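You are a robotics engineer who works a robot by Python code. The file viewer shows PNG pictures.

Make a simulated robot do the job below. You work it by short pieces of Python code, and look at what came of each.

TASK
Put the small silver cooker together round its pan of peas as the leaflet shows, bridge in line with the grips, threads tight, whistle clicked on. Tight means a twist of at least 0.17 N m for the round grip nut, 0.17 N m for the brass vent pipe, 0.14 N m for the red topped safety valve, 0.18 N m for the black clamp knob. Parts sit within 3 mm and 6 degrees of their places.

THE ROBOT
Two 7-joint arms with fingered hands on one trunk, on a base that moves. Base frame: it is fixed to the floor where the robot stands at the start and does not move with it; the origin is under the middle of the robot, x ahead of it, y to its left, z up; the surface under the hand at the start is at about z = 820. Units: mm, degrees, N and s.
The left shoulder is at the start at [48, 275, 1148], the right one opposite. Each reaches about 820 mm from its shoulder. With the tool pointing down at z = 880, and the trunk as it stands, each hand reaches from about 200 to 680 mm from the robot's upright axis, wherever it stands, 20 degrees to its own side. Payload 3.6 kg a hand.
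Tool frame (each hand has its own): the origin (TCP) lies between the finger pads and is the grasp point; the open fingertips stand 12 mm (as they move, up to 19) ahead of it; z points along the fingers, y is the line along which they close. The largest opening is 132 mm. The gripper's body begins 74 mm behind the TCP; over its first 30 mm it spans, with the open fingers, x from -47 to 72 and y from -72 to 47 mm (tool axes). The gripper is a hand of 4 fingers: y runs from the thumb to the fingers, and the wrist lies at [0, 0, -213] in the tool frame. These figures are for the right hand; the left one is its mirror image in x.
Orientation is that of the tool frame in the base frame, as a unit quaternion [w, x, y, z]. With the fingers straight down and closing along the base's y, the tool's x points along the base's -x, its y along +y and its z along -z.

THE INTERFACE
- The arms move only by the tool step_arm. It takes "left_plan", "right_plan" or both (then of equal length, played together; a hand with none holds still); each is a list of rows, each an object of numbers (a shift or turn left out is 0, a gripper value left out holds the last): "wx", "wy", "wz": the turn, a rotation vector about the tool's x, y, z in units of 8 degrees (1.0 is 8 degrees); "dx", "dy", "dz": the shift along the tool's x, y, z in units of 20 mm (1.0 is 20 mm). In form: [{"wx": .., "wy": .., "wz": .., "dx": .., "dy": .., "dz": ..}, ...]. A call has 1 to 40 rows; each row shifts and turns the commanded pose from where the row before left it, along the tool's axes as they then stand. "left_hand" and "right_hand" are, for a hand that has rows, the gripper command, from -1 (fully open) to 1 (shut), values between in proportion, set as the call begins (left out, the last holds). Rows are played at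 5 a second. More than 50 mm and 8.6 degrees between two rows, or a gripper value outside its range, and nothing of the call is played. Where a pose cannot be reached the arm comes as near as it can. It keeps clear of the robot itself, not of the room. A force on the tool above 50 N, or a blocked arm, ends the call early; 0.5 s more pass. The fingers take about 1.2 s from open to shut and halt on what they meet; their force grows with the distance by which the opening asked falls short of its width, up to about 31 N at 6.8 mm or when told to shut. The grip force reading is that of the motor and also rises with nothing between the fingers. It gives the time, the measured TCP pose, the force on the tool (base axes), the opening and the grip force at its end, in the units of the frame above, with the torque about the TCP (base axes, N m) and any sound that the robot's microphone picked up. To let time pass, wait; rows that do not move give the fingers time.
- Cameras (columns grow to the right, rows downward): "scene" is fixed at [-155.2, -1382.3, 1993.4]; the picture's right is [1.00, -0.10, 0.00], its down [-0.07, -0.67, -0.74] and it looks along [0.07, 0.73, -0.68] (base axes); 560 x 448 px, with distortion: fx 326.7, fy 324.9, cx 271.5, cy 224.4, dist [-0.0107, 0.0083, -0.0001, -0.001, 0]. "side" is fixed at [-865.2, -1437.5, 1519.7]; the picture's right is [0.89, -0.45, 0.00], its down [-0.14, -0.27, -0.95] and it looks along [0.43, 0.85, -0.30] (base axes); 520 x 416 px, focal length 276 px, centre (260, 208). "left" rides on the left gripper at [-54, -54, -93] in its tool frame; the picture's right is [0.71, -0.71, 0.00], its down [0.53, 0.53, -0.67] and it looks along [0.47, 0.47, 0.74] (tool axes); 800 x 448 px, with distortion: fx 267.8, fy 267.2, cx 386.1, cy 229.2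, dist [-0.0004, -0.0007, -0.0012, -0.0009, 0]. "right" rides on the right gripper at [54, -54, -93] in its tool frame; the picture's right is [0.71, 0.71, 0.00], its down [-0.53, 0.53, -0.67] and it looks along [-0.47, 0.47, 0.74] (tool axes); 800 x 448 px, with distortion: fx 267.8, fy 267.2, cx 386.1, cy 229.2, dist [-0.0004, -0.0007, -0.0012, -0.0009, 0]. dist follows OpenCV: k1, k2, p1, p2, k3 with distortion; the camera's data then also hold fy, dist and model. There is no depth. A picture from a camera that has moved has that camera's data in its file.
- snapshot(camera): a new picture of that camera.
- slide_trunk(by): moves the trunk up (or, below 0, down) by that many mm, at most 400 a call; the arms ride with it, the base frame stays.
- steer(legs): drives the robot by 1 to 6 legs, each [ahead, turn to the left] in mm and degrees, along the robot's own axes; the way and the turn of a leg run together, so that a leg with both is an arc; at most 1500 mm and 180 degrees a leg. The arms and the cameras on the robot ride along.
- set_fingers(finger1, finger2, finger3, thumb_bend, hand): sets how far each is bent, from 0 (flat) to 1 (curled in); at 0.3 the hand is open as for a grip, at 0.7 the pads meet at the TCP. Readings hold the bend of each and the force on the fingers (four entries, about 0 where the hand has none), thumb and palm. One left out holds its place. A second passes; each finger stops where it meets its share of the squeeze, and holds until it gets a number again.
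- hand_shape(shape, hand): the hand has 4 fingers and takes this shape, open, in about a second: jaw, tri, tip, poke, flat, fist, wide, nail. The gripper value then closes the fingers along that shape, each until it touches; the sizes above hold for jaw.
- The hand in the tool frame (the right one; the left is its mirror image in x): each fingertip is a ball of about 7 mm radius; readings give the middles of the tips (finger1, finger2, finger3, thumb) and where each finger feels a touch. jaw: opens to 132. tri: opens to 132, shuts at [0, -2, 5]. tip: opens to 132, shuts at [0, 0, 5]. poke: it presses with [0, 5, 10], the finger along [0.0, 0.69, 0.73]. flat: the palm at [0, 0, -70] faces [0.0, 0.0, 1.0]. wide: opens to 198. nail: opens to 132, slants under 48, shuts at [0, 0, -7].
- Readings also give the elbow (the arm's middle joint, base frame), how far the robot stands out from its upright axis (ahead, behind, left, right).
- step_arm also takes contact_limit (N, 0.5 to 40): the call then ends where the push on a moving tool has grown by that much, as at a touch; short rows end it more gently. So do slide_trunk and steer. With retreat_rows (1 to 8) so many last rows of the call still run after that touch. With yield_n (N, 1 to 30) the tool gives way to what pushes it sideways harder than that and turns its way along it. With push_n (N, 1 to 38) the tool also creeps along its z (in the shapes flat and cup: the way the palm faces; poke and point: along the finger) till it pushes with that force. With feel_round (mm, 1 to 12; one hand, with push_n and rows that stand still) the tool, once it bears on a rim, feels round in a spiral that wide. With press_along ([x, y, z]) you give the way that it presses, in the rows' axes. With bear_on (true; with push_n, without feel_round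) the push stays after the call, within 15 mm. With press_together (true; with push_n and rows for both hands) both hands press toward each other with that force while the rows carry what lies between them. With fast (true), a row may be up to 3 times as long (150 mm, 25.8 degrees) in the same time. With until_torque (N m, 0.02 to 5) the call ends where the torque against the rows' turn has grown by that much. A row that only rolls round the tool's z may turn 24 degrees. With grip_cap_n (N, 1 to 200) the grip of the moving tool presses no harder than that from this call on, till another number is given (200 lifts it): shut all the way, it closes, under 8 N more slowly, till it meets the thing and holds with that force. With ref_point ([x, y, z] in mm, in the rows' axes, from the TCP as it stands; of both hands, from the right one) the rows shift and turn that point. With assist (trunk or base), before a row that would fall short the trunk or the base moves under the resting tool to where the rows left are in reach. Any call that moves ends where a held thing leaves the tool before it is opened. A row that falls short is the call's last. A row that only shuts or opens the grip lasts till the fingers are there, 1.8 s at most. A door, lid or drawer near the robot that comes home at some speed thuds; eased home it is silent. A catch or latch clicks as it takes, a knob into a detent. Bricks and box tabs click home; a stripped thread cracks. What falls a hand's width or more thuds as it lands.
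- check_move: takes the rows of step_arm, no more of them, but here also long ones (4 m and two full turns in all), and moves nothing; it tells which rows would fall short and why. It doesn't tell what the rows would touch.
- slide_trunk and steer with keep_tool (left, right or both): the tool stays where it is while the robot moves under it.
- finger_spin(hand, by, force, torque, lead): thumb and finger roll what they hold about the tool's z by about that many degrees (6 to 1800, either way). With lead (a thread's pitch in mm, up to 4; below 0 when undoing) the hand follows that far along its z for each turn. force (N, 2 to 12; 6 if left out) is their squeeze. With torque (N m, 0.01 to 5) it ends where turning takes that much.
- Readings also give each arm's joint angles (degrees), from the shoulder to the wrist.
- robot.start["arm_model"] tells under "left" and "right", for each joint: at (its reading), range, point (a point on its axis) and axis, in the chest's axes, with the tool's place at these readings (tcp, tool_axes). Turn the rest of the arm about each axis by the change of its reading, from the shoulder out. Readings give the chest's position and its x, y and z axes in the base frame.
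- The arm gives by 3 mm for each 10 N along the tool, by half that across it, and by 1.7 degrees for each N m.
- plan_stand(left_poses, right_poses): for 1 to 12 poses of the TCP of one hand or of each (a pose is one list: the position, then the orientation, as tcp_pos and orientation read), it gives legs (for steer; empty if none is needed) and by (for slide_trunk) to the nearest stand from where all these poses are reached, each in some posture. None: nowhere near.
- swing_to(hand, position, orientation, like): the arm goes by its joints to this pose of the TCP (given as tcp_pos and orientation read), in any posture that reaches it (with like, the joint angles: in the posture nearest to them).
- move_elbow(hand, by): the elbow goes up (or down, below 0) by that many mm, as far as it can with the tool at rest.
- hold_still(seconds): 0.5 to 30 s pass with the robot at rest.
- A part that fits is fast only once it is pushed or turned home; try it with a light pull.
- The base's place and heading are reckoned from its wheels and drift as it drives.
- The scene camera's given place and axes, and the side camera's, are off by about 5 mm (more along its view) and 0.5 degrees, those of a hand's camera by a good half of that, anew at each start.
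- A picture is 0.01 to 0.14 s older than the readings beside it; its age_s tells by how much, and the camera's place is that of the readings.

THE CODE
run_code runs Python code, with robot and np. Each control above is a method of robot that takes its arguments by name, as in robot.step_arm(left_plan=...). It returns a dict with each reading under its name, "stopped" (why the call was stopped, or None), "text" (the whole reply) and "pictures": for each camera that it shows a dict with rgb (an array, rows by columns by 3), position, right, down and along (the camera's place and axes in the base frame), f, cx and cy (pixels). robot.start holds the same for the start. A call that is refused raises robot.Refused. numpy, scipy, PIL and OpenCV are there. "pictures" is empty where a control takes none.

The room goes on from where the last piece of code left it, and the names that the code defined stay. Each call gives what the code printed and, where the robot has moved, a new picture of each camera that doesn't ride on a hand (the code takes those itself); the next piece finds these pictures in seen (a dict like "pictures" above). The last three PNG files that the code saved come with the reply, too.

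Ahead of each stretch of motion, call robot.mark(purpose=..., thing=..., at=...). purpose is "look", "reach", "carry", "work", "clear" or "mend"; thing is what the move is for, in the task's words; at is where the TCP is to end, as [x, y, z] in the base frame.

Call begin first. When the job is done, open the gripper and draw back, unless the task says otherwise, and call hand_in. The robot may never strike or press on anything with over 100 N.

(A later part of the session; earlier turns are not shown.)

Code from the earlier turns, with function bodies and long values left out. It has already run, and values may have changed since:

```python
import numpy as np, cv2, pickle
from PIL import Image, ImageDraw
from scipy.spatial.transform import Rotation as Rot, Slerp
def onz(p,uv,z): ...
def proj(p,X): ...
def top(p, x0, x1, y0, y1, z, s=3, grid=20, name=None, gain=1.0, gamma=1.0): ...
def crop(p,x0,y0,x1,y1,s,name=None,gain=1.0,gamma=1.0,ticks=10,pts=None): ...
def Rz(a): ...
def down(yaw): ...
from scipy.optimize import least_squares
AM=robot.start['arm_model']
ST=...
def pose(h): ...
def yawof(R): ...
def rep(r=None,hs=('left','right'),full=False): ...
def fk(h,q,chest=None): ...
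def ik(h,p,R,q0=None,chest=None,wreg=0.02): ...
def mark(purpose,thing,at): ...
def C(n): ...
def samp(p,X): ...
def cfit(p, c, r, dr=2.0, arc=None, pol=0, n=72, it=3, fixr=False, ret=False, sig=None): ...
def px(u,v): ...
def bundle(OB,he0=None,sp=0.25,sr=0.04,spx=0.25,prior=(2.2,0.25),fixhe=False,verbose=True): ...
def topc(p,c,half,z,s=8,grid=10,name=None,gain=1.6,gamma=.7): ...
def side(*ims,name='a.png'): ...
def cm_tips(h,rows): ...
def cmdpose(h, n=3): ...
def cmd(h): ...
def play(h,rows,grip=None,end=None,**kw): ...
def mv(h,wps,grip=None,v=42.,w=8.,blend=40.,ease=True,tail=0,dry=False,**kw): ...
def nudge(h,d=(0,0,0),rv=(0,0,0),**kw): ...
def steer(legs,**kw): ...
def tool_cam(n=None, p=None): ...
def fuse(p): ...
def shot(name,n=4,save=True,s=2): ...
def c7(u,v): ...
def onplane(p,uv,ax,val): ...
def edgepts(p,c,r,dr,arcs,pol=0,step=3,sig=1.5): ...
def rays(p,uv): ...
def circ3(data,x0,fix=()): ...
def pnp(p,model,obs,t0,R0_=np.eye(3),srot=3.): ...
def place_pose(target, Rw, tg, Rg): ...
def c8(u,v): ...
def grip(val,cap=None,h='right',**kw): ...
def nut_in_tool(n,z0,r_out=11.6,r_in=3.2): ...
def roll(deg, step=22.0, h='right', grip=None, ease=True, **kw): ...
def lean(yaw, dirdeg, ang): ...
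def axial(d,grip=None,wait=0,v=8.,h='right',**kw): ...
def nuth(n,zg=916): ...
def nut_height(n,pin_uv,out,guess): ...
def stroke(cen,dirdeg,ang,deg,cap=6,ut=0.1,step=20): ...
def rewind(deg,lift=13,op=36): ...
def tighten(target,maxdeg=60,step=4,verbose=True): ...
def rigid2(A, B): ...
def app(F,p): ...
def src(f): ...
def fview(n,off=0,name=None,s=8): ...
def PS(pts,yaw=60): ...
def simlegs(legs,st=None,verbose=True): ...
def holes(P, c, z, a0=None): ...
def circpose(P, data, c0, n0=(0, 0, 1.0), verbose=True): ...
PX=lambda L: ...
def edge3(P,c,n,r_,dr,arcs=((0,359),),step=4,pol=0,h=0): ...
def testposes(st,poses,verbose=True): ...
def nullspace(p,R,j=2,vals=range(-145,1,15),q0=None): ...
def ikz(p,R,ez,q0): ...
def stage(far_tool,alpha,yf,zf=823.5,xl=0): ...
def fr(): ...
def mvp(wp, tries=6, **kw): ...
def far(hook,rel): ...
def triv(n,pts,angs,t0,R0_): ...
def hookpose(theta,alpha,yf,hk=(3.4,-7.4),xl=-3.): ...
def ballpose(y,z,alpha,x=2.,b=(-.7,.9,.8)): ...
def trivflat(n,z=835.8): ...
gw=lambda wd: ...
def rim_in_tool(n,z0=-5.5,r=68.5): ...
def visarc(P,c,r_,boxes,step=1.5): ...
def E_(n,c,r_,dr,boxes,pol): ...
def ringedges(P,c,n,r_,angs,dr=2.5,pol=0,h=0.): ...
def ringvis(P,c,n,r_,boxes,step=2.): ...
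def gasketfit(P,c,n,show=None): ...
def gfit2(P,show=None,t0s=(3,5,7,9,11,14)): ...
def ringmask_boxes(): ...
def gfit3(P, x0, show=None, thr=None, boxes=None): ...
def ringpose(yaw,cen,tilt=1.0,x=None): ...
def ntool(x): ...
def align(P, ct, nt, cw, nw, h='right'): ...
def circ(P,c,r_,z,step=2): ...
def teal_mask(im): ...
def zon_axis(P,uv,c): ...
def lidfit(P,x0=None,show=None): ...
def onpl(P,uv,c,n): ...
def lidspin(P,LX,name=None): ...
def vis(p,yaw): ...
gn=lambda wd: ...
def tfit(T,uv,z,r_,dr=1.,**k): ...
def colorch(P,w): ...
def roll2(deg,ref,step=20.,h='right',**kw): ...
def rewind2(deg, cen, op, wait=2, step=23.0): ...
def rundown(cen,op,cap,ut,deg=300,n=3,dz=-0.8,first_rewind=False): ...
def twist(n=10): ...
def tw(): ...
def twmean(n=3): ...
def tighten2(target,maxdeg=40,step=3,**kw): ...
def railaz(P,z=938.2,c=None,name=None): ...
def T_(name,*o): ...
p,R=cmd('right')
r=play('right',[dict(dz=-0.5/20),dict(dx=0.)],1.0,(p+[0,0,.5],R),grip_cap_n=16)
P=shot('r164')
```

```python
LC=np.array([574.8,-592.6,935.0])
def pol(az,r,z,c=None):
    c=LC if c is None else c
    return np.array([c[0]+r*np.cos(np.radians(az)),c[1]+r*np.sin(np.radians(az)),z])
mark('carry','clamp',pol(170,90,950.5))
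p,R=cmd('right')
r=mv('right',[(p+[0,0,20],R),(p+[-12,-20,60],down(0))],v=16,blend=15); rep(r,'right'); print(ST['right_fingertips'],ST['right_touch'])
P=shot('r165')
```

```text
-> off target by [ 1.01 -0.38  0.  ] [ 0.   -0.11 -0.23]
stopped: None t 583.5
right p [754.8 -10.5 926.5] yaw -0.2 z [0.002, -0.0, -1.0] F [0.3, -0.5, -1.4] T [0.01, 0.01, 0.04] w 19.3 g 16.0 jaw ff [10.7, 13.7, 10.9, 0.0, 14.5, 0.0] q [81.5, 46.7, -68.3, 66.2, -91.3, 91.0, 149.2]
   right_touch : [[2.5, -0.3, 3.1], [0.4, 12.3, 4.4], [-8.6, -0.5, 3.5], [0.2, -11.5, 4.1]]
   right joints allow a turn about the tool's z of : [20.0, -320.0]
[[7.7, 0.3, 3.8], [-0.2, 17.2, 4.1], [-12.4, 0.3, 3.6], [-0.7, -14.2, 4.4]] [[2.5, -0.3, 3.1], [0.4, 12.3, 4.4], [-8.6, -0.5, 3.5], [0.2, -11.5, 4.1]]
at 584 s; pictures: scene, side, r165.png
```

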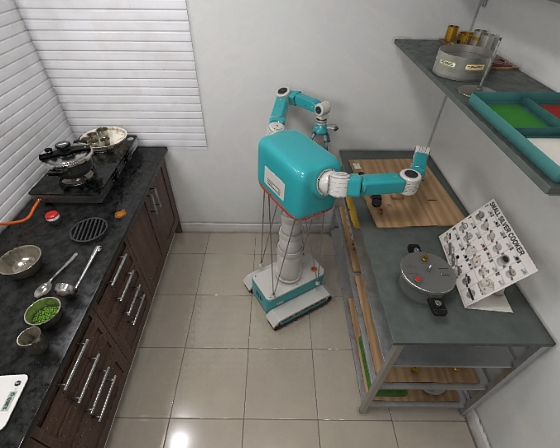

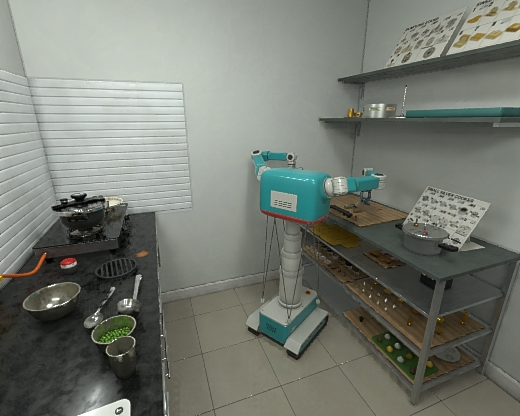

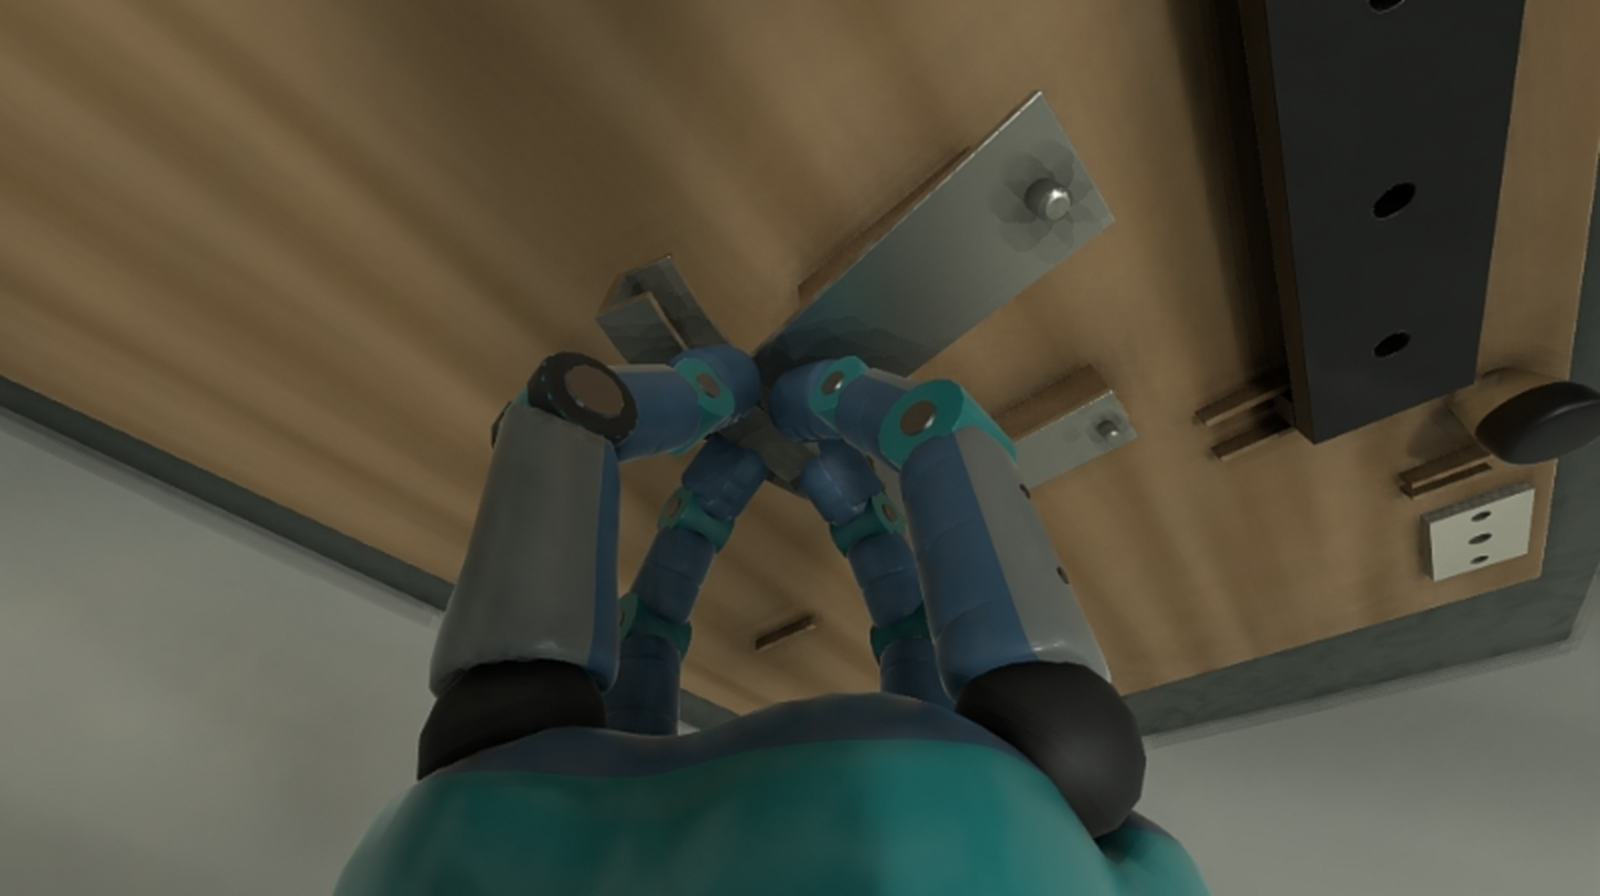

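```python
T=tool_cam('r165')
for z in (12.5,13,13.5):
    a=onz(T,px(1039,93),z); b=onz(T,px(1114,218),z); c=onz(T,px(763,350),z); d=onz(T,px(922,371),z)
    print(z,a,b,c,d,np.linalg.norm(a-b), 'pin', onz(T,px(1054,203),z-8))
crop(T,480,30,580,130,8,name='a.png')
hov=pol(170,108.5,990)
wps=[([620,-250,1015],down(70)),([500,-500,1015],down(145)),(hov,down(170))]
print(mv('right',wps,blend=80,dry=True))
```

```text
12.5 [ 75.92 -14.49  12.5 ] [76.58 14.32 12.5 ] [  8.8  -13.21  12.5 ] [30.98 16.98 12.5 ] 28.81844024084475 pin [68.65 -0.83  4.5 ]
13 [ 76.02 -14.3   13.  ] [76.68 14.65 13.  ] [  8.59 -13.01  13.  ] [30.86 17.32 13.  ] 28.95354001171401 pin [68.72 -0.55  5.  ]
13.5 [ 76.11 -14.11  13.5 ] [76.78 14.98 13.5 ] [  8.37 -12.81  13.5 ] [30.75 17.66 13.5 ] 29.088639782583268 pin [68.79 -0.27  5.5 ]
23 rows right hand would fall short: row 20, 21, 22, 23 (row 20: joint 2 at its end (1 is at the shoulder); short by 17.0 mm and 5.0 degrees; another posture of the arm reaches the last pose; with assist the robot looks for a place from which the rows are in reach)
right fingertips at the last pose, as now bent (base frame): [[474.0, -575.0, 986.0], [465.0, -590.0, 986.0], [455.0, -571.0, 987.0], [470.0, -559.0, 986.0]]
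None
at 584 s; pictures: scene, side, a.png
```

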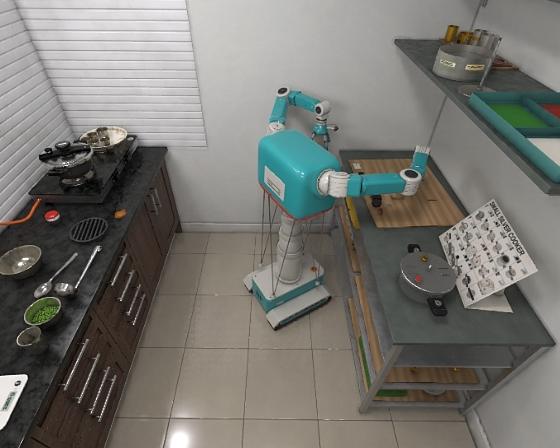

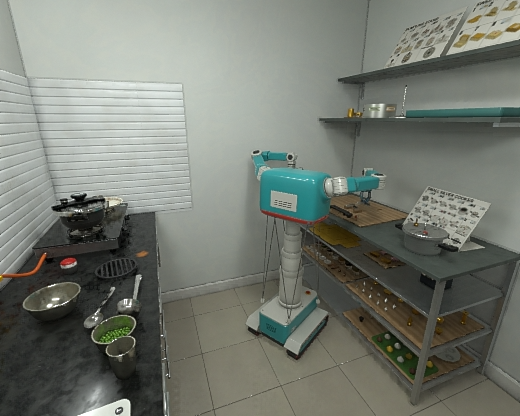

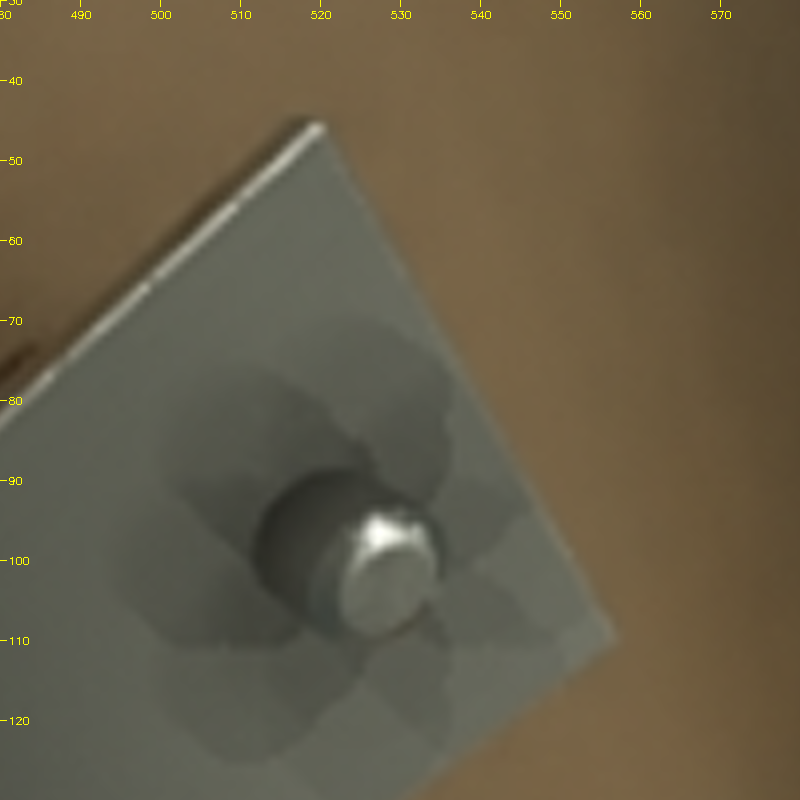

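```python
print(AM['right']['range'])
q=np.array(ST['right_joint angles'])
for p_,y_ in [([620,-250,1015],70),([540,-450,1015],130),([500,-500,1015],145),(pol(170,108.5,990),170),(pol(170,108.5,970),170),(pol(170,108.5,950.5),170),(pol(170,90,950.5),170)]:
    q,e1,e2=ik('right',np.array(p_,float),down(y_),q); print(np.round(p_),y_,np.round(q),round(e1,1),round(e2,1),'elbow',np.round(fk('right',q)[2][3]))
print(ST['chest position'],ST['chest axes'])
for z in (1000,980,965,950.5):
    print(z); mv('right',[([620,-250,1015],down(70)),([510,-490,1005],down(145)),(pol(170,108.5,z),down(170))],blend=80,dry=True)
```

```text
[[-66.0, 170.0], [-23.0, 147.0], [-147.0, 147.0], [2.0, 144.0], [-164.0, 164.0], [-115.0, 115.0], [-172.0, 172.0]]
[ 620 -250 1015] 70 [ 75. 101. -64. 117. -73.  89.  78.] 0.0 0.0 elbow [ 443. -479. 1222.]
[ 540 -450 1015] 130 [ 82. 137. -86. 118. -70.  84. -19.] 0.0 0.0 elbow [ 262. -528. 1247.]
[ 500 -500 1015] 145 [ 84. 146. -90. 117. -71.  86. -45.] 0.0 0.0 elbow [ 212. -525. 1240.]
[ 468. -574.  990.] 170 [ 51. 147. -90. 106. -54.  65. -95.] 5.8 1.6 elbow [ 229. -487. 1316.]
[ 468. -574.  970.] 170 [ 42. 147. -90. 109. -49.  55. -99.] 1.0 0.3 elbow [ 243. -475. 1333.]
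[ 468. -574.  950.] 170 [ 42. 145. -92. 110. -50.  51. -98.] 0.0 0.0 elbow [ 250. -479. 1329.]
[ 486. -577.  950.] 170 [ 42. 143. -90. 106. -50.  53. -97.] 0.0 0.0 elbow [ 262. -485. 1322.]
[120.1, 4.7, 1121.9] [[0.9159, 0.3994, -0.0392], [-0.3997, 0.9166, 0.0001], [0.036, 0.0156, 0.9992]]
1000
23 rows right hand would fall short: row 21, 22, 23 (row 21: joint 2 at its end (1 is at the shoulder); short by 28.0 mm and 7.0 degrees; another posture of the arm reaches the last pose; with assist the robot looks for a place from which the rows are in reach)
right fingertips at the last pose, as now bent (base frame): [[475.0, -574.0, 997.0], [465.0, -590.0, 997.0], [455.0, -571.0, 997.0], [470.0, -558.0, 996.0]]
980
23 rows right hand would fall short: row 21, 22, 23 (row 21: joint 2 at its end (1 is at the shoulder); short by 24.0 mm and 6.0 degrees; another posture of the arm reaches the last pose; with assist the robot looks for a place from which the rows are in reach)
right fingertips at the last pose, as now bent (base frame): [[475.0, -575.0, 976.0], [465.0, -590.0, 976.0], [455.0, -571.0, 977.0], [470.0, -559.0, 976.0]]
965
23 rows right hand would fall short: row 21, 22, 23 (row 21: joint 2 at its end (1 is at the shoulder); short by 20.0 mm and 5.0 degrees; another posture of the arm reaches the last pose; with assist the robot looks for a place from which the rows are in reach)
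right fingertips at the last pose, as now bent (base frame): [[475.0, -575.0, 961.0], [465.0, -590.0, 961.0], [455.0, -571.0, 962.0], [470.0, -559.0, 961.0]]
950.5
23 rows every row is in reach
right fingertips at the last pose, as now bent (base frame): [[475.0, -575.0, 947.0], [465.0, -590.0, 947.0], [455.0, -571.0, 948.0], [470.0, -559.0, 947.0]]
at 584 s; pictures: scene, side
```

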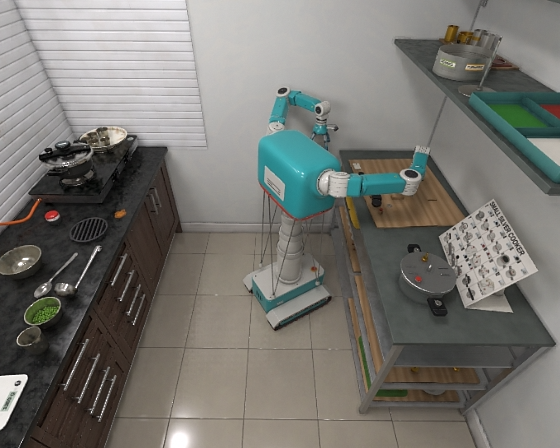

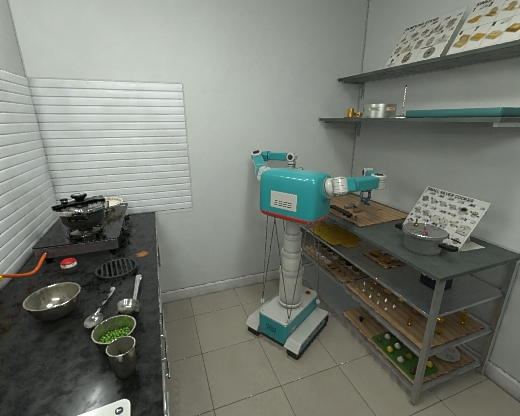

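```python
print(pose('left')[0],ST['left_elbow'], [ (k,v) for k,v in ST.items() if 'stands' in k or 'out' in k])
def chest_at(st):
    b=ST['robot x, y, heading']; d=st[2]-b[2]
    cp=np.array(ST['chest position']);cR=np.array(ST['chest axes']).T
    return Rz(d)@(cp-[b[0],b[1],0])+[st[0],st[1],0], Rz(d)@cR
def chain(st,pts,q=None):
    ch=chest_at(st); q=np.array(ST['right_joint angles']) if q is None else q
    for p_,y_ in pts:
        q,e1,e2=ik('right',np.array(p_,float),down(y_),q,chest=ch); print('   ',np.round(p_),y_,np.round(q),round(e1,1),round(e2,1))
    return q
for legs in ([[0,-10]],[[0,-14]],[[-15,-12]]):
    st,w_=simlegs(legs)
    chain(st,[([620,-250,1015],70),([500,-500,1015],145),(pol(170,108.5,990),170),(pol(170,108.5,950.5),170)])
    b=ST['robot x, y, heading']; print('  left', Rz(st[2]-b[2])@(pose('left')[0]-[b[0],b[1],0])+[st[0],st[1],0])
```

```text
[ 313.5  335.  1028.4] [135.7, 564.8, 1224.9] [('stands out', [635.0, 260.0, 569.0, 477.0]), ('right hand out of reach, approached as far as the arm can', 'row 9 (row 9: the arm is stretched; short by 15.0 mm and 3.0 degrees)'), ("right joints allow a turn about the tool's z of", [20.0, -320.0]), ("left joints allow a turn about the tool's z of", [170.0, -190.0])]
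ends [116.6  10.5  13.3] uv [115.  22.] max u 420 shoulder [ 227. -246.]
    [ 620 -250 1015] 70 [ 75.  82. -57. 107. -79.  97.  77.] 0.0 0.0
    [ 500 -500 1015] 145 [ 79. 129. -82. 113. -70.  84. -41.] 0.0 0.0
    [ 468. -574.  990.] 170 [ 80. 134. -93. 106. -71.  80. -81.] 0.0 0.0
    [ 468. -574.  950.] 170 [ 79. 133. -99. 107. -73.  72. -81.] 0.0 0.0
  left [ 370.97  302.34 1028.4 ]
ends [118.1  13.1   9.3] uv [116.  25.] max u 419 shoulder [ 210. -250.]
    [ 620 -250 1015] 70 [ 77.  75. -58. 103. -81.  99.  75.] 0.0 0.0
    [ 500 -500 1015] 145 [ 76. 122. -77. 110. -70.  84. -40.] 0.0 0.0
    [ 468. -574.  990.] 170 [ 76. 128. -87. 104. -70.  79. -80.] 0.0 0.0
    [ 468. -574.  950.] 170 [ 73. 126. -92. 105. -71.  71. -80.] 0.0 0.0
  left [ 392.21  286.55 1028.4 ]
ends [103.1   7.4  11.3] uv [102.  17.] max u 419 shoulder [ 204. -253.]
    [ 620 -250 1015] 70 [ 77.  76. -58. 101. -81.  99.  75.] 0.0 0.0
    [ 500 -500 1015] 145 [ 76. 122. -78. 110. -70.  84. -40.] 0.0 0.0
    [ 468. -574.  990.] 170 [ 76. 128. -88. 103. -70.  79. -79.] 0.0 0.0
    [ 468. -574.  950.] 170 [ 74. 127. -93. 105. -71.  71. -79.] 0.0 0.0
  left [ 367.43  290.17 1028.4 ]
at 584 s; pictures: none, as the robot has not moved
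```

```python
r=steer([[0,-9]]); print(ST['robot x, y, heading']); rep(r,'right')
wps=[([620,-270,1010],down(70)),([495,-505,1012],down(148)),(pol(170,108.5,988),down(170))]
mv('right',wps,blend=80,dry=True)
```

```text
base [113.3, 8.2, 14.5] None
[113.3, 8.2, 14.5]
stopped: None t 585.2
right p [ 745.1 -101.9  925.9] yaw -9.1 z [0.002, -0.0, -1.0] F [0.0, 0.5, -1.3] T [-0.01, 0.01, 0.01] w 19.3 g 16.0 jaw ff [10.3, 14.3, 10.9, 0.1, 14.8, 0.0] q [81.5, 46.8, -68.3, 66.4, -91.2, 91.0, 149.4]
   right_touch : [[2.7, -0.5, 2.7], [0.2, 12.7, 3.8], [-8.9, 0.5, 3.1], [0.5, -10.6, 4.1]]
24 rows every row is in reach
right fingertips at the last pose, as now bent (base frame): [[475.0, -575.0, 984.0], [466.0, -590.0, 984.0], [455.0, -572.0, 985.0], [471.0, -559.0, 984.0]]
at 585 s; pictures: scene, side
```

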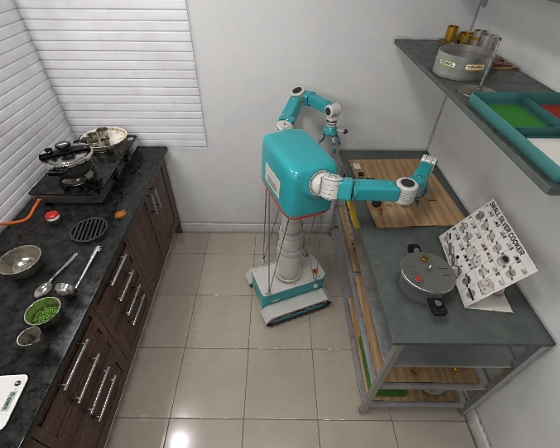

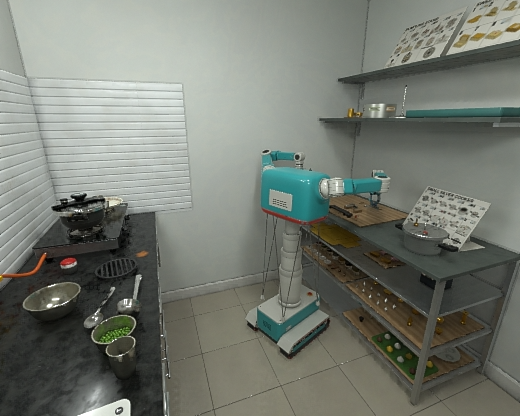

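```python
r=mv('right',wps,blend=80); rep(r,'right')
P=shot('r166')
```

```text
-> off target by [ 0.95 -0.64  0.1 ] [-0.09  0.24  0.02]
stopped: None t 591.2
right p [ 468.9 -574.4  988.1] yaw 170.0 z [-0.004, -0.002, -1.0] F [-0.4, -0.4, -0.8] T [0.01, -0.03, 0.01] w 20.1 g 15.8 jaw ff [10.1, 14.8, 10.2, 0.0, 15.5, 0.1] q [63.2, 135.5, -84.4, 105.4, -64.3, 72.3, -84.7]
   right_touch : [[2.9, 0.3, 3.8], [0.3, 13.4, 4.2], [-8.7, -0.6, 3.4], [0.3, -10.8, 4.4]]
   right joints allow a turn about the tool's z of : [280.0, -90.0]
at 591 s; pictures: scene, side, r166.png
```

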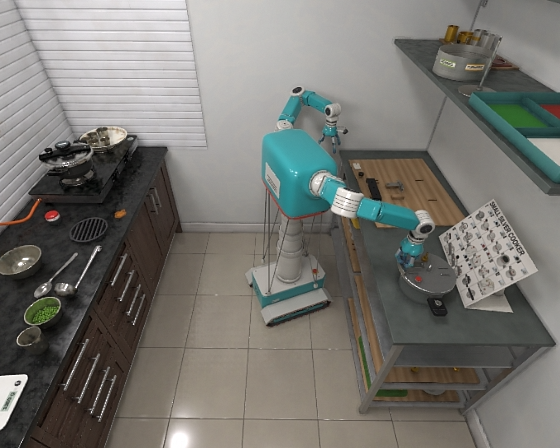

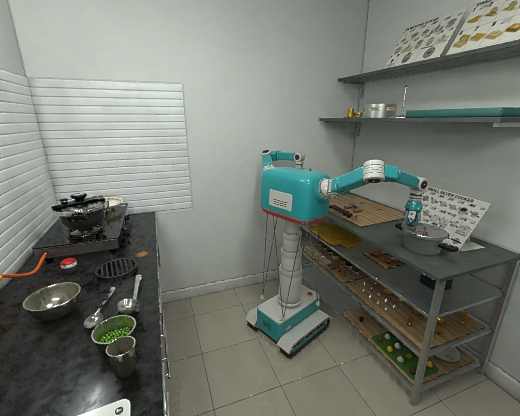

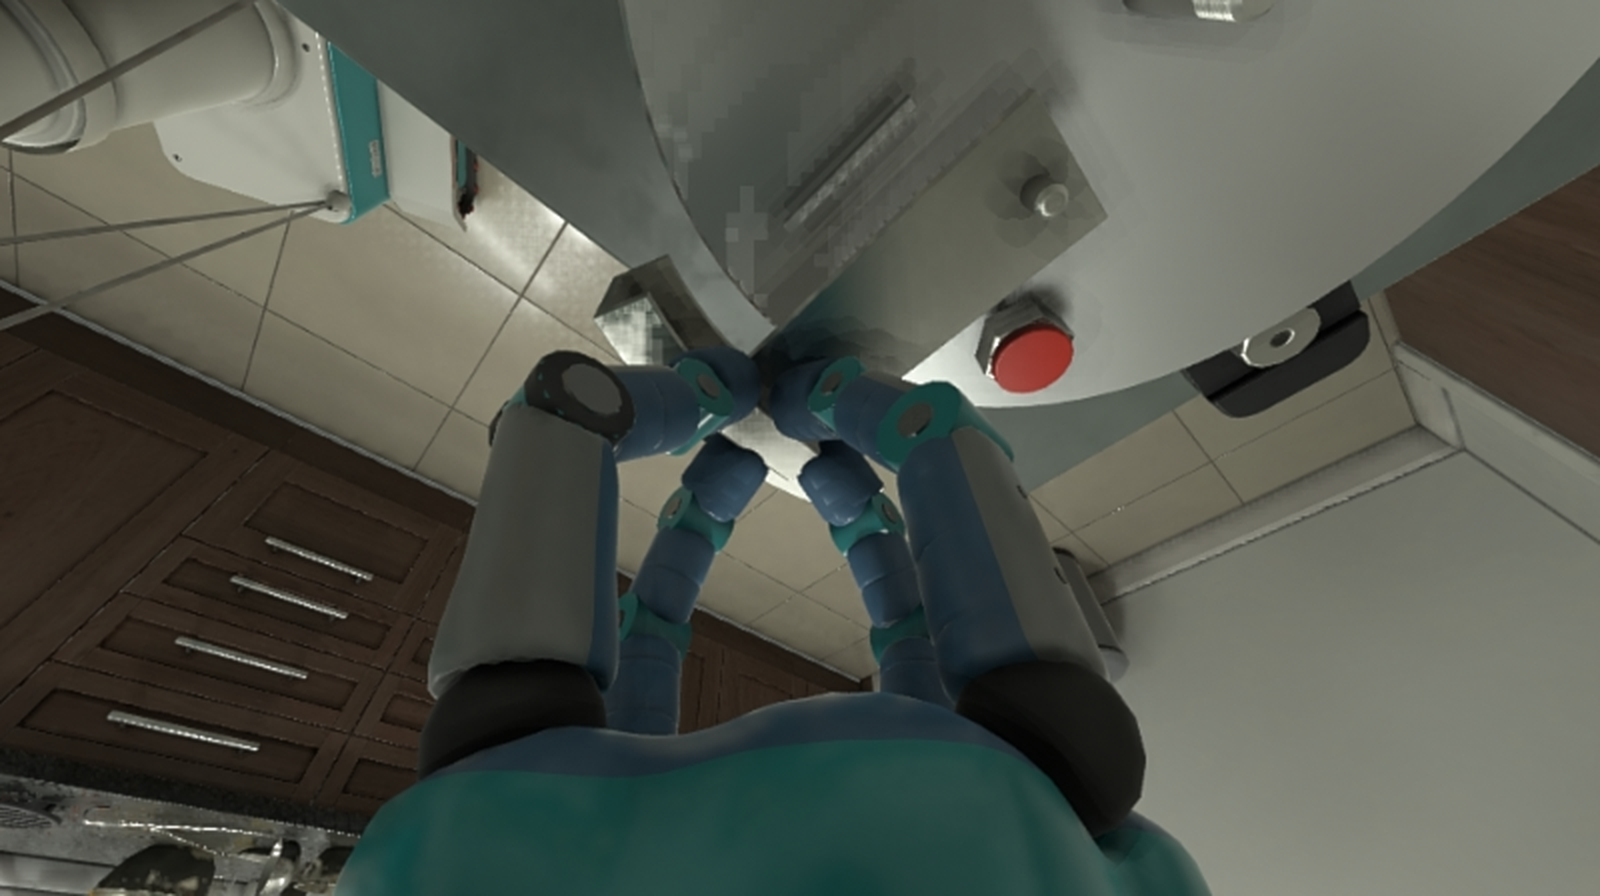

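```python
P=C('r166')
for z in (934.6,935.3):
  for arcs in (np.r_[np.arange(120,160,1.5),np.arange(222,292,1.5)],):
    o=cfit(P,[LC[0],LC[1],z],107.15,4,arc=arcs); print(z,o)
    o=cfit(P,[LC[0],LC[1],z],107.15,4,arc=arcs,fixr=True); print(z,o)
top(P,440,620,-680,-500,938,s=5,grid=10,name='a.png',gain=1.3)
crop(P,370,20,570,130,7,name='b.png',gain=1.5)
```

```text
934.6 {'c': array([ 575.77, -592.02,  934.6 ]), 'r': 107.40910898692927, 'med': 0.07545788854814361, 'n': 69, 'uv': array([571.56,  -7.55])}
934.6 {'c': array([ 575.44, -592.19,  934.6 ]), 'r': 107.15, 'med': 0.1496765154819144, 'n': 70, 'uv': array([571.03,  -6.37])}
935.3 {'c': array([ 575.57, -591.72,  935.3 ]), 'r': 106.89836147255113, 'med': 0.07467135170924166, 'n': 69, 'uv': array([571.56,  -7.55])}
935.3 {'c': array([ 575.78, -591.52,  935.3 ]), 'r': 107.15, 'med': 0.15308113435590087, 'n': 69, 'uv': array([571.79,  -8.49])}
at 591 s; pictures: a.png, b.png
```

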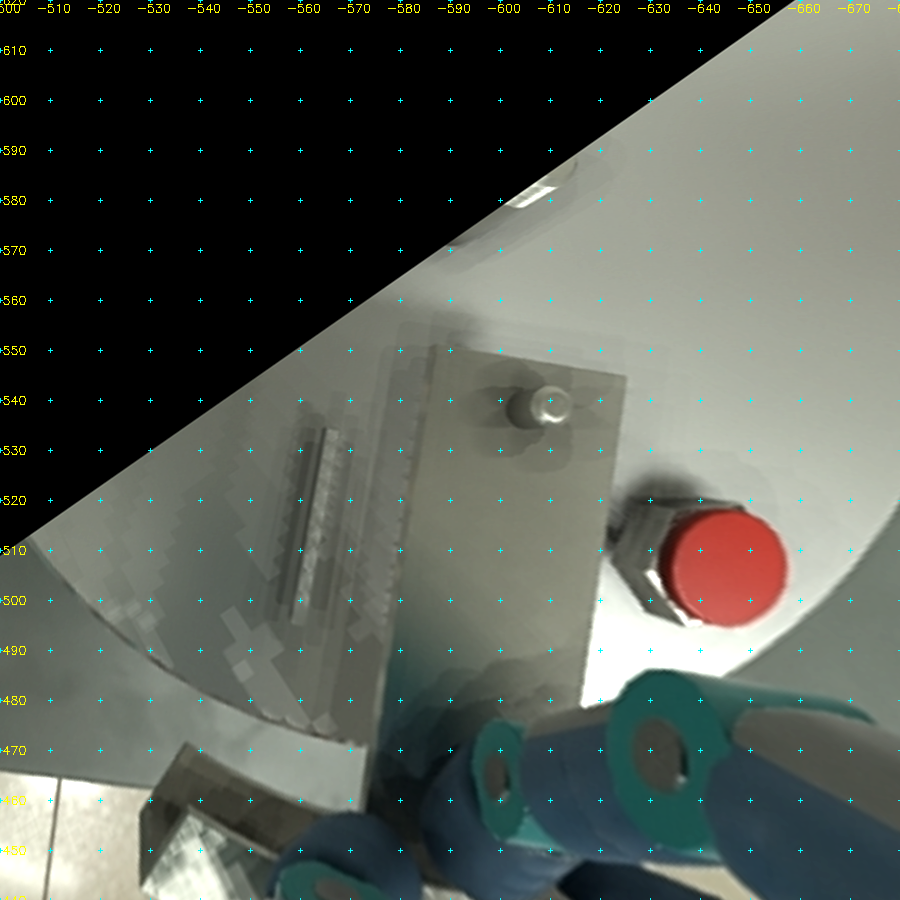

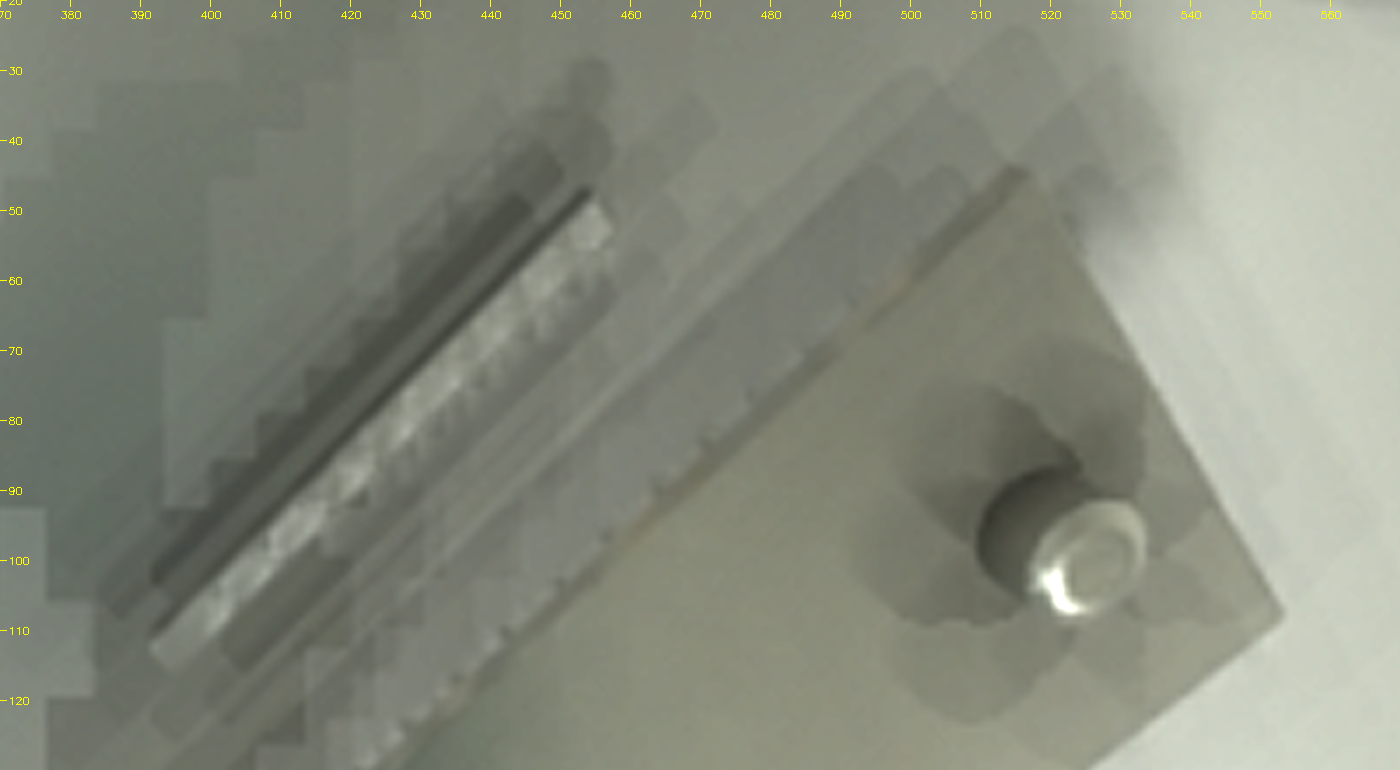

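```python
def pair(n1,n2,box,s,name,gain=1.5):
    ims=[]
    for n in (n1,n2):
        crop(C(n),*box,s,name='t1.png',gain=gain); ims.append(Image.open('t1.png').copy())
    W=sum(i.width for i in ims); im=Image.new('RGB',(W,ims[0].height)); x=0
    for i in ims: im.paste(i,(x,0)); x+=i.width
    im.save(name)
pair('r164','r166',(285,115,365,190),10,'a.png')
pair('r164','r166',(495,35,570,125),10,'b.png')
import os; os.remove('t1.png')
```

```text
at 591 s; pictures: a.png, b.png
```

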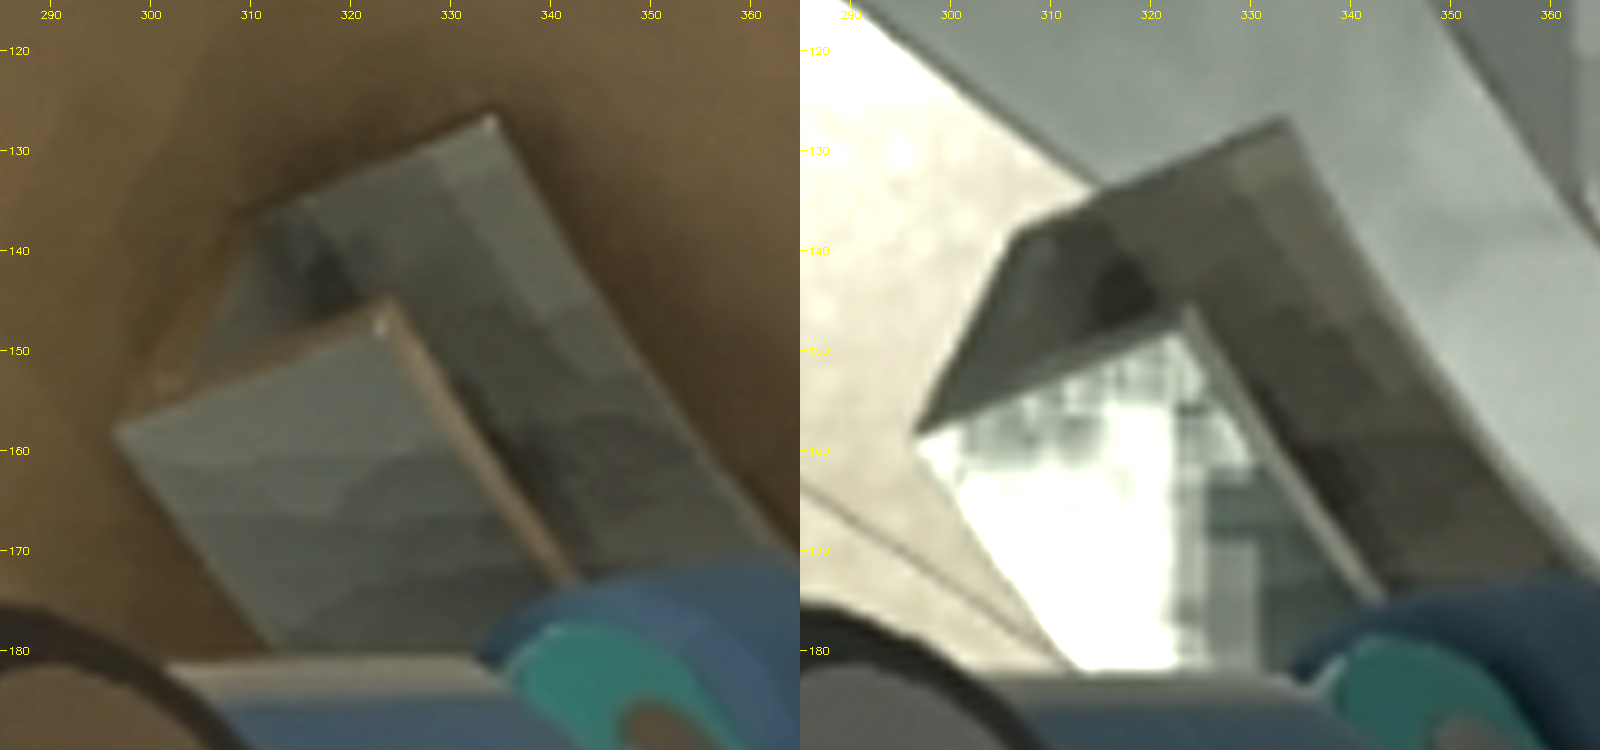

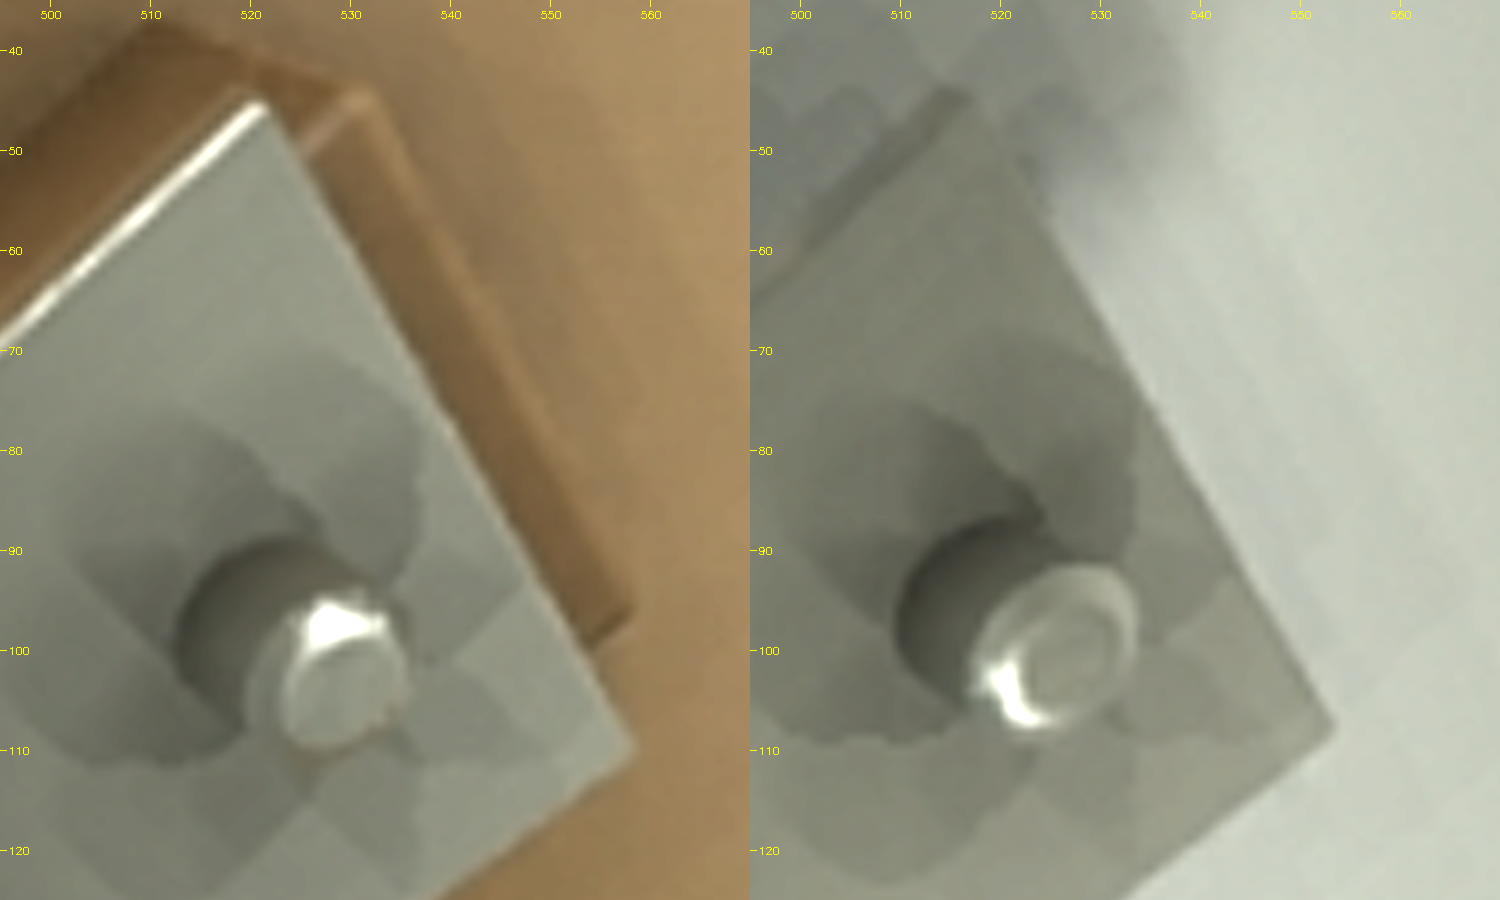

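```python
T0=tool_cam('r164'); T1=tool_cam('r166')
zt=12.8
ref=[((521.6,45.8),zt),((558.6,110.0),zt),((529.7,104.4),zt-8),((296.4,158.3),zt),((323.0,148.4),zt),((334.2,126.4),zt+23.5)]
X0=np.array([onz(T0,u,z) for u,z in ref]); print(X0)
def clampfit(T,X0,uv,piv=(-3,1,4)):
    piv=np.array(piv,float); ok_=[i for i,u in enumerate(uv) if u is not None]; U=np.array([uv[i] for i in ok_],float)
    def tr(x): return (X0-piv)@Rot.from_rotvec(np.radians(x[3:])).as_matrix().T+piv+x[:3]
    s=least_squares(lambda x:np.r_[(proj(T,tr(x)[ok_])-U).ravel(),x[:3]*.7],np.zeros(6)); print('shift',s.x[:3].round(2),'turn',s.x[3:].round(2),'res',np.abs(s.fun[:-3]).max().round(2)); return tr(s.x)
X1=clampfit(T1,X0,[(517.2,45.2),(553.6,107.7),(526.7,101.0),(296.2,158.6),(322.5,148.6),(333.5,126.6)]); print(X1)
P=C('r166')
for zr in (938,):
    a=onz(P,(454.6,48.5),zr); b=onz(P,(457.5,53),zr); c=onz(P,(391.5,112.5),zr); d=onz(P,(394,116),zr); print(a,b,c,d)
    v=(a+b-c-d)/2; print(np.degrees(np.arctan2(-v[1],-v[0])), np.linalg.norm(v))
    cc=np.array([575.6,-591.9,0])
    for az in (169,170,171):
        n=np.array([-np.sin(np.radians(az)),np.cos(np.radians(az)),0]); print(az,[round(float((x-cc)@n),2) for x in (a,b,c,d)])
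p,R=P['tp'] if isinstance(P['tp'],tuple) else pose('right'); print(p,yawof(R)); print(p+X1@R.T)
```

```text
[[ 76.59 -13.94  12.8 ]
 [ 76.95  15.48  12.8 ]
 [ 68.94   1.06   4.8 ]
 [-11.47 -44.81  12.8 ]
 [  0.41 -39.33  12.8 ]
 [  1.56 -38.57  36.3 ]]
shift [0.12 0.02 0.54] turn [ 0.21 -2.03  0.01] res 0.71
[[ 76.35 -13.94  16.09]
 [ 76.7   15.48  16.21]
 [ 68.98   1.08   7.88]
 [-11.65 -44.83  12.87]
 [  0.23 -39.35  13.31]
 [  0.54 -38.67  36.83]]
[ 534.27 -565.4   938.  ] [ 533.79 -567.69  938.  ] [ 495.51 -558.33  938.  ] [ 494.82 -560.44  938.  ]
169.5625211245882 39.52459510920354
169 [-18.13, -15.79, -17.67, -15.47]
170 [-18.92, -16.58, -19.15, -16.96]
171 [-19.71, -17.37, -20.62, -18.44]
[ 469.6  -574.17  987.59] 170.03180090915984
[[ 547.17 -573.69  971.33]
 [ 542.43 -602.72  971.29]
 [ 537.34 -587.19  979.59]
 [ 465.86 -528.03  974.63]
 [ 476.61 -535.48  974.18]
 [ 476.75 -536.26  950.66]]
at 591 s; pictures: none, as the robot has not moved
```

```python
LC=np.array([575.6,-591.9,935.0]); AZ=169.4
u=np.array([np.cos(np.radians(AZ)),np.sin(np.radians(AZ)),0])
Et=(X1[0]+X1[1])/2
Rc1=down(168.5)@Rot.from_rotvec(np.radians([-0.2,1.8,0])).as_matrix()
def tcp_for(d,h):  # arm end 14+d from the centre, underside h over the lid
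    return LC+u*(14+d)+[0,0,3+h]-Rc1@Et
print(tcp_for(15,7),tcp_for(15,0),tcp_for(0,0))
r=mv('right',[(tcp_for(15,22),Rc1),(tcp_for(15,6),Rc1)],v=12,blend=8); rep(r,'right')
P=shot('r167')
```

```text
[ 471.81 -570.41  958.74] [ 471.81 -570.41  951.74] [ 486.55 -573.17  951.74]
   -> off target by [ 2.49  0.41 -0.24] [0.29 0.25 0.02]
stopped: None t 592.5
right p [ 474.3 -570.   957.5] yaw 168.5 z [0.026, -0.005, -1.0] F [0.7, -0.1, -1.0] T [-0.04, 0.0, -0.03] w 20.5 g 16.3 jaw ff [10.1, 15.8, 10.2, 0.0, 15.7, 0.0] q [63.3, 134.6, -88.6, 107.9, -66.3, 65.4, -81.6]
   right_touch : [[3.6, 0.7, 4.6], [-0.1, 13.2, 3.7], [-9.0, -0.2, 3.3], [-0.9, -10.7, 4.2]]
   right joints allow a turn about the tool's z of : [290.0, -90.0]
at 593 s; pictures: scene, side, r167.png
```

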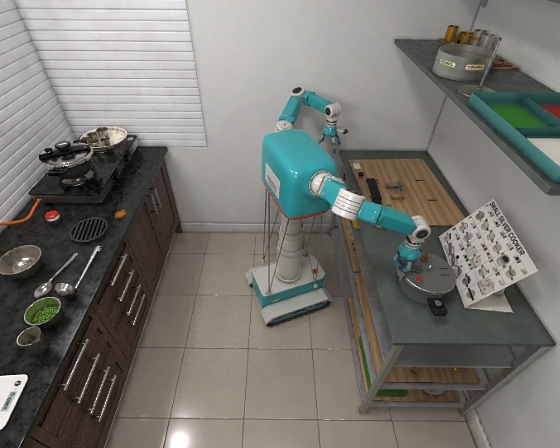

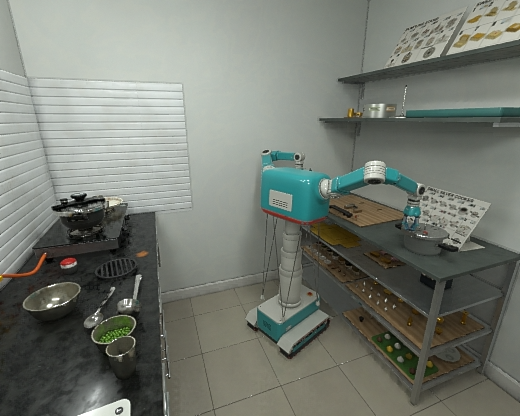

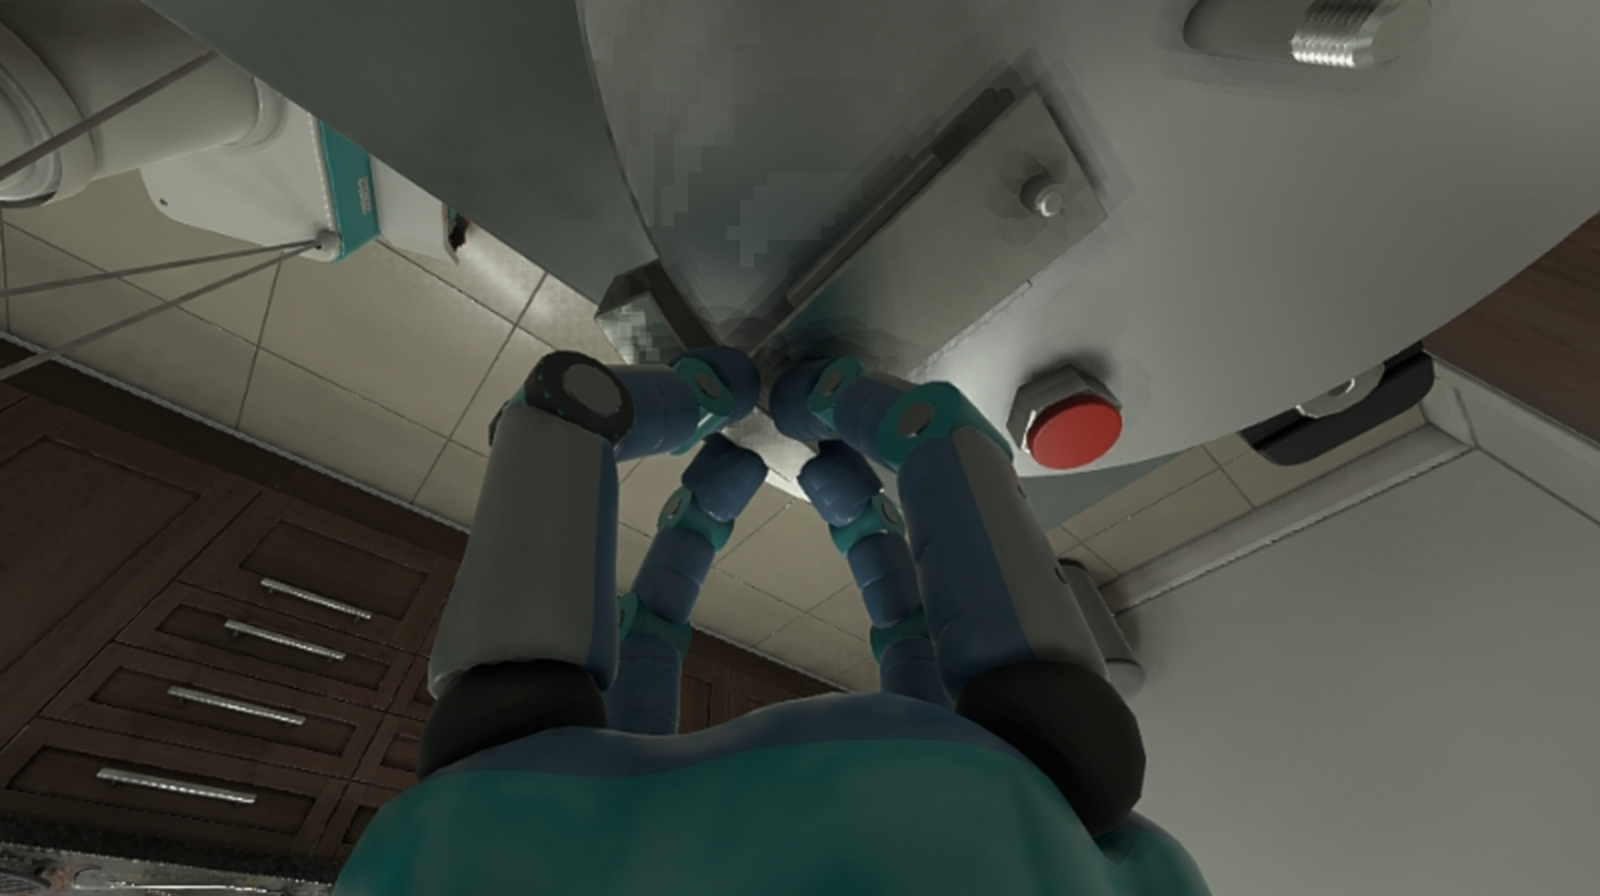

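```python
P=C('r167')
crop(P,385,35,565,200,7,name='a.png',gain=1.6)
o=cfit(P,[LC[0],LC[1],935],107.15,3,arc=np.r_[np.arange(130,150,1.),np.arange(225,280,1.5)]); print(o)
print(P['tp'],cmd('right')[0])
```

```text
{'c': array([ 575.86, -591.47,  935.  ]), 'r': 106.75699295278571, 'med': 0.09427457760081381, 'n': 57, 'uv': array([603.91,   9.2 ])}
(array([ 473.54, -569.79,  956.82]), array([[ 0.98, -0.2 ,  0.03],
       [-0.2 , -0.98, -0.  ],
       [ 0.03, -0.  , -1.  ]])) [ 471.81 -570.41  957.74]
at 593 s; pictures: a.png
```

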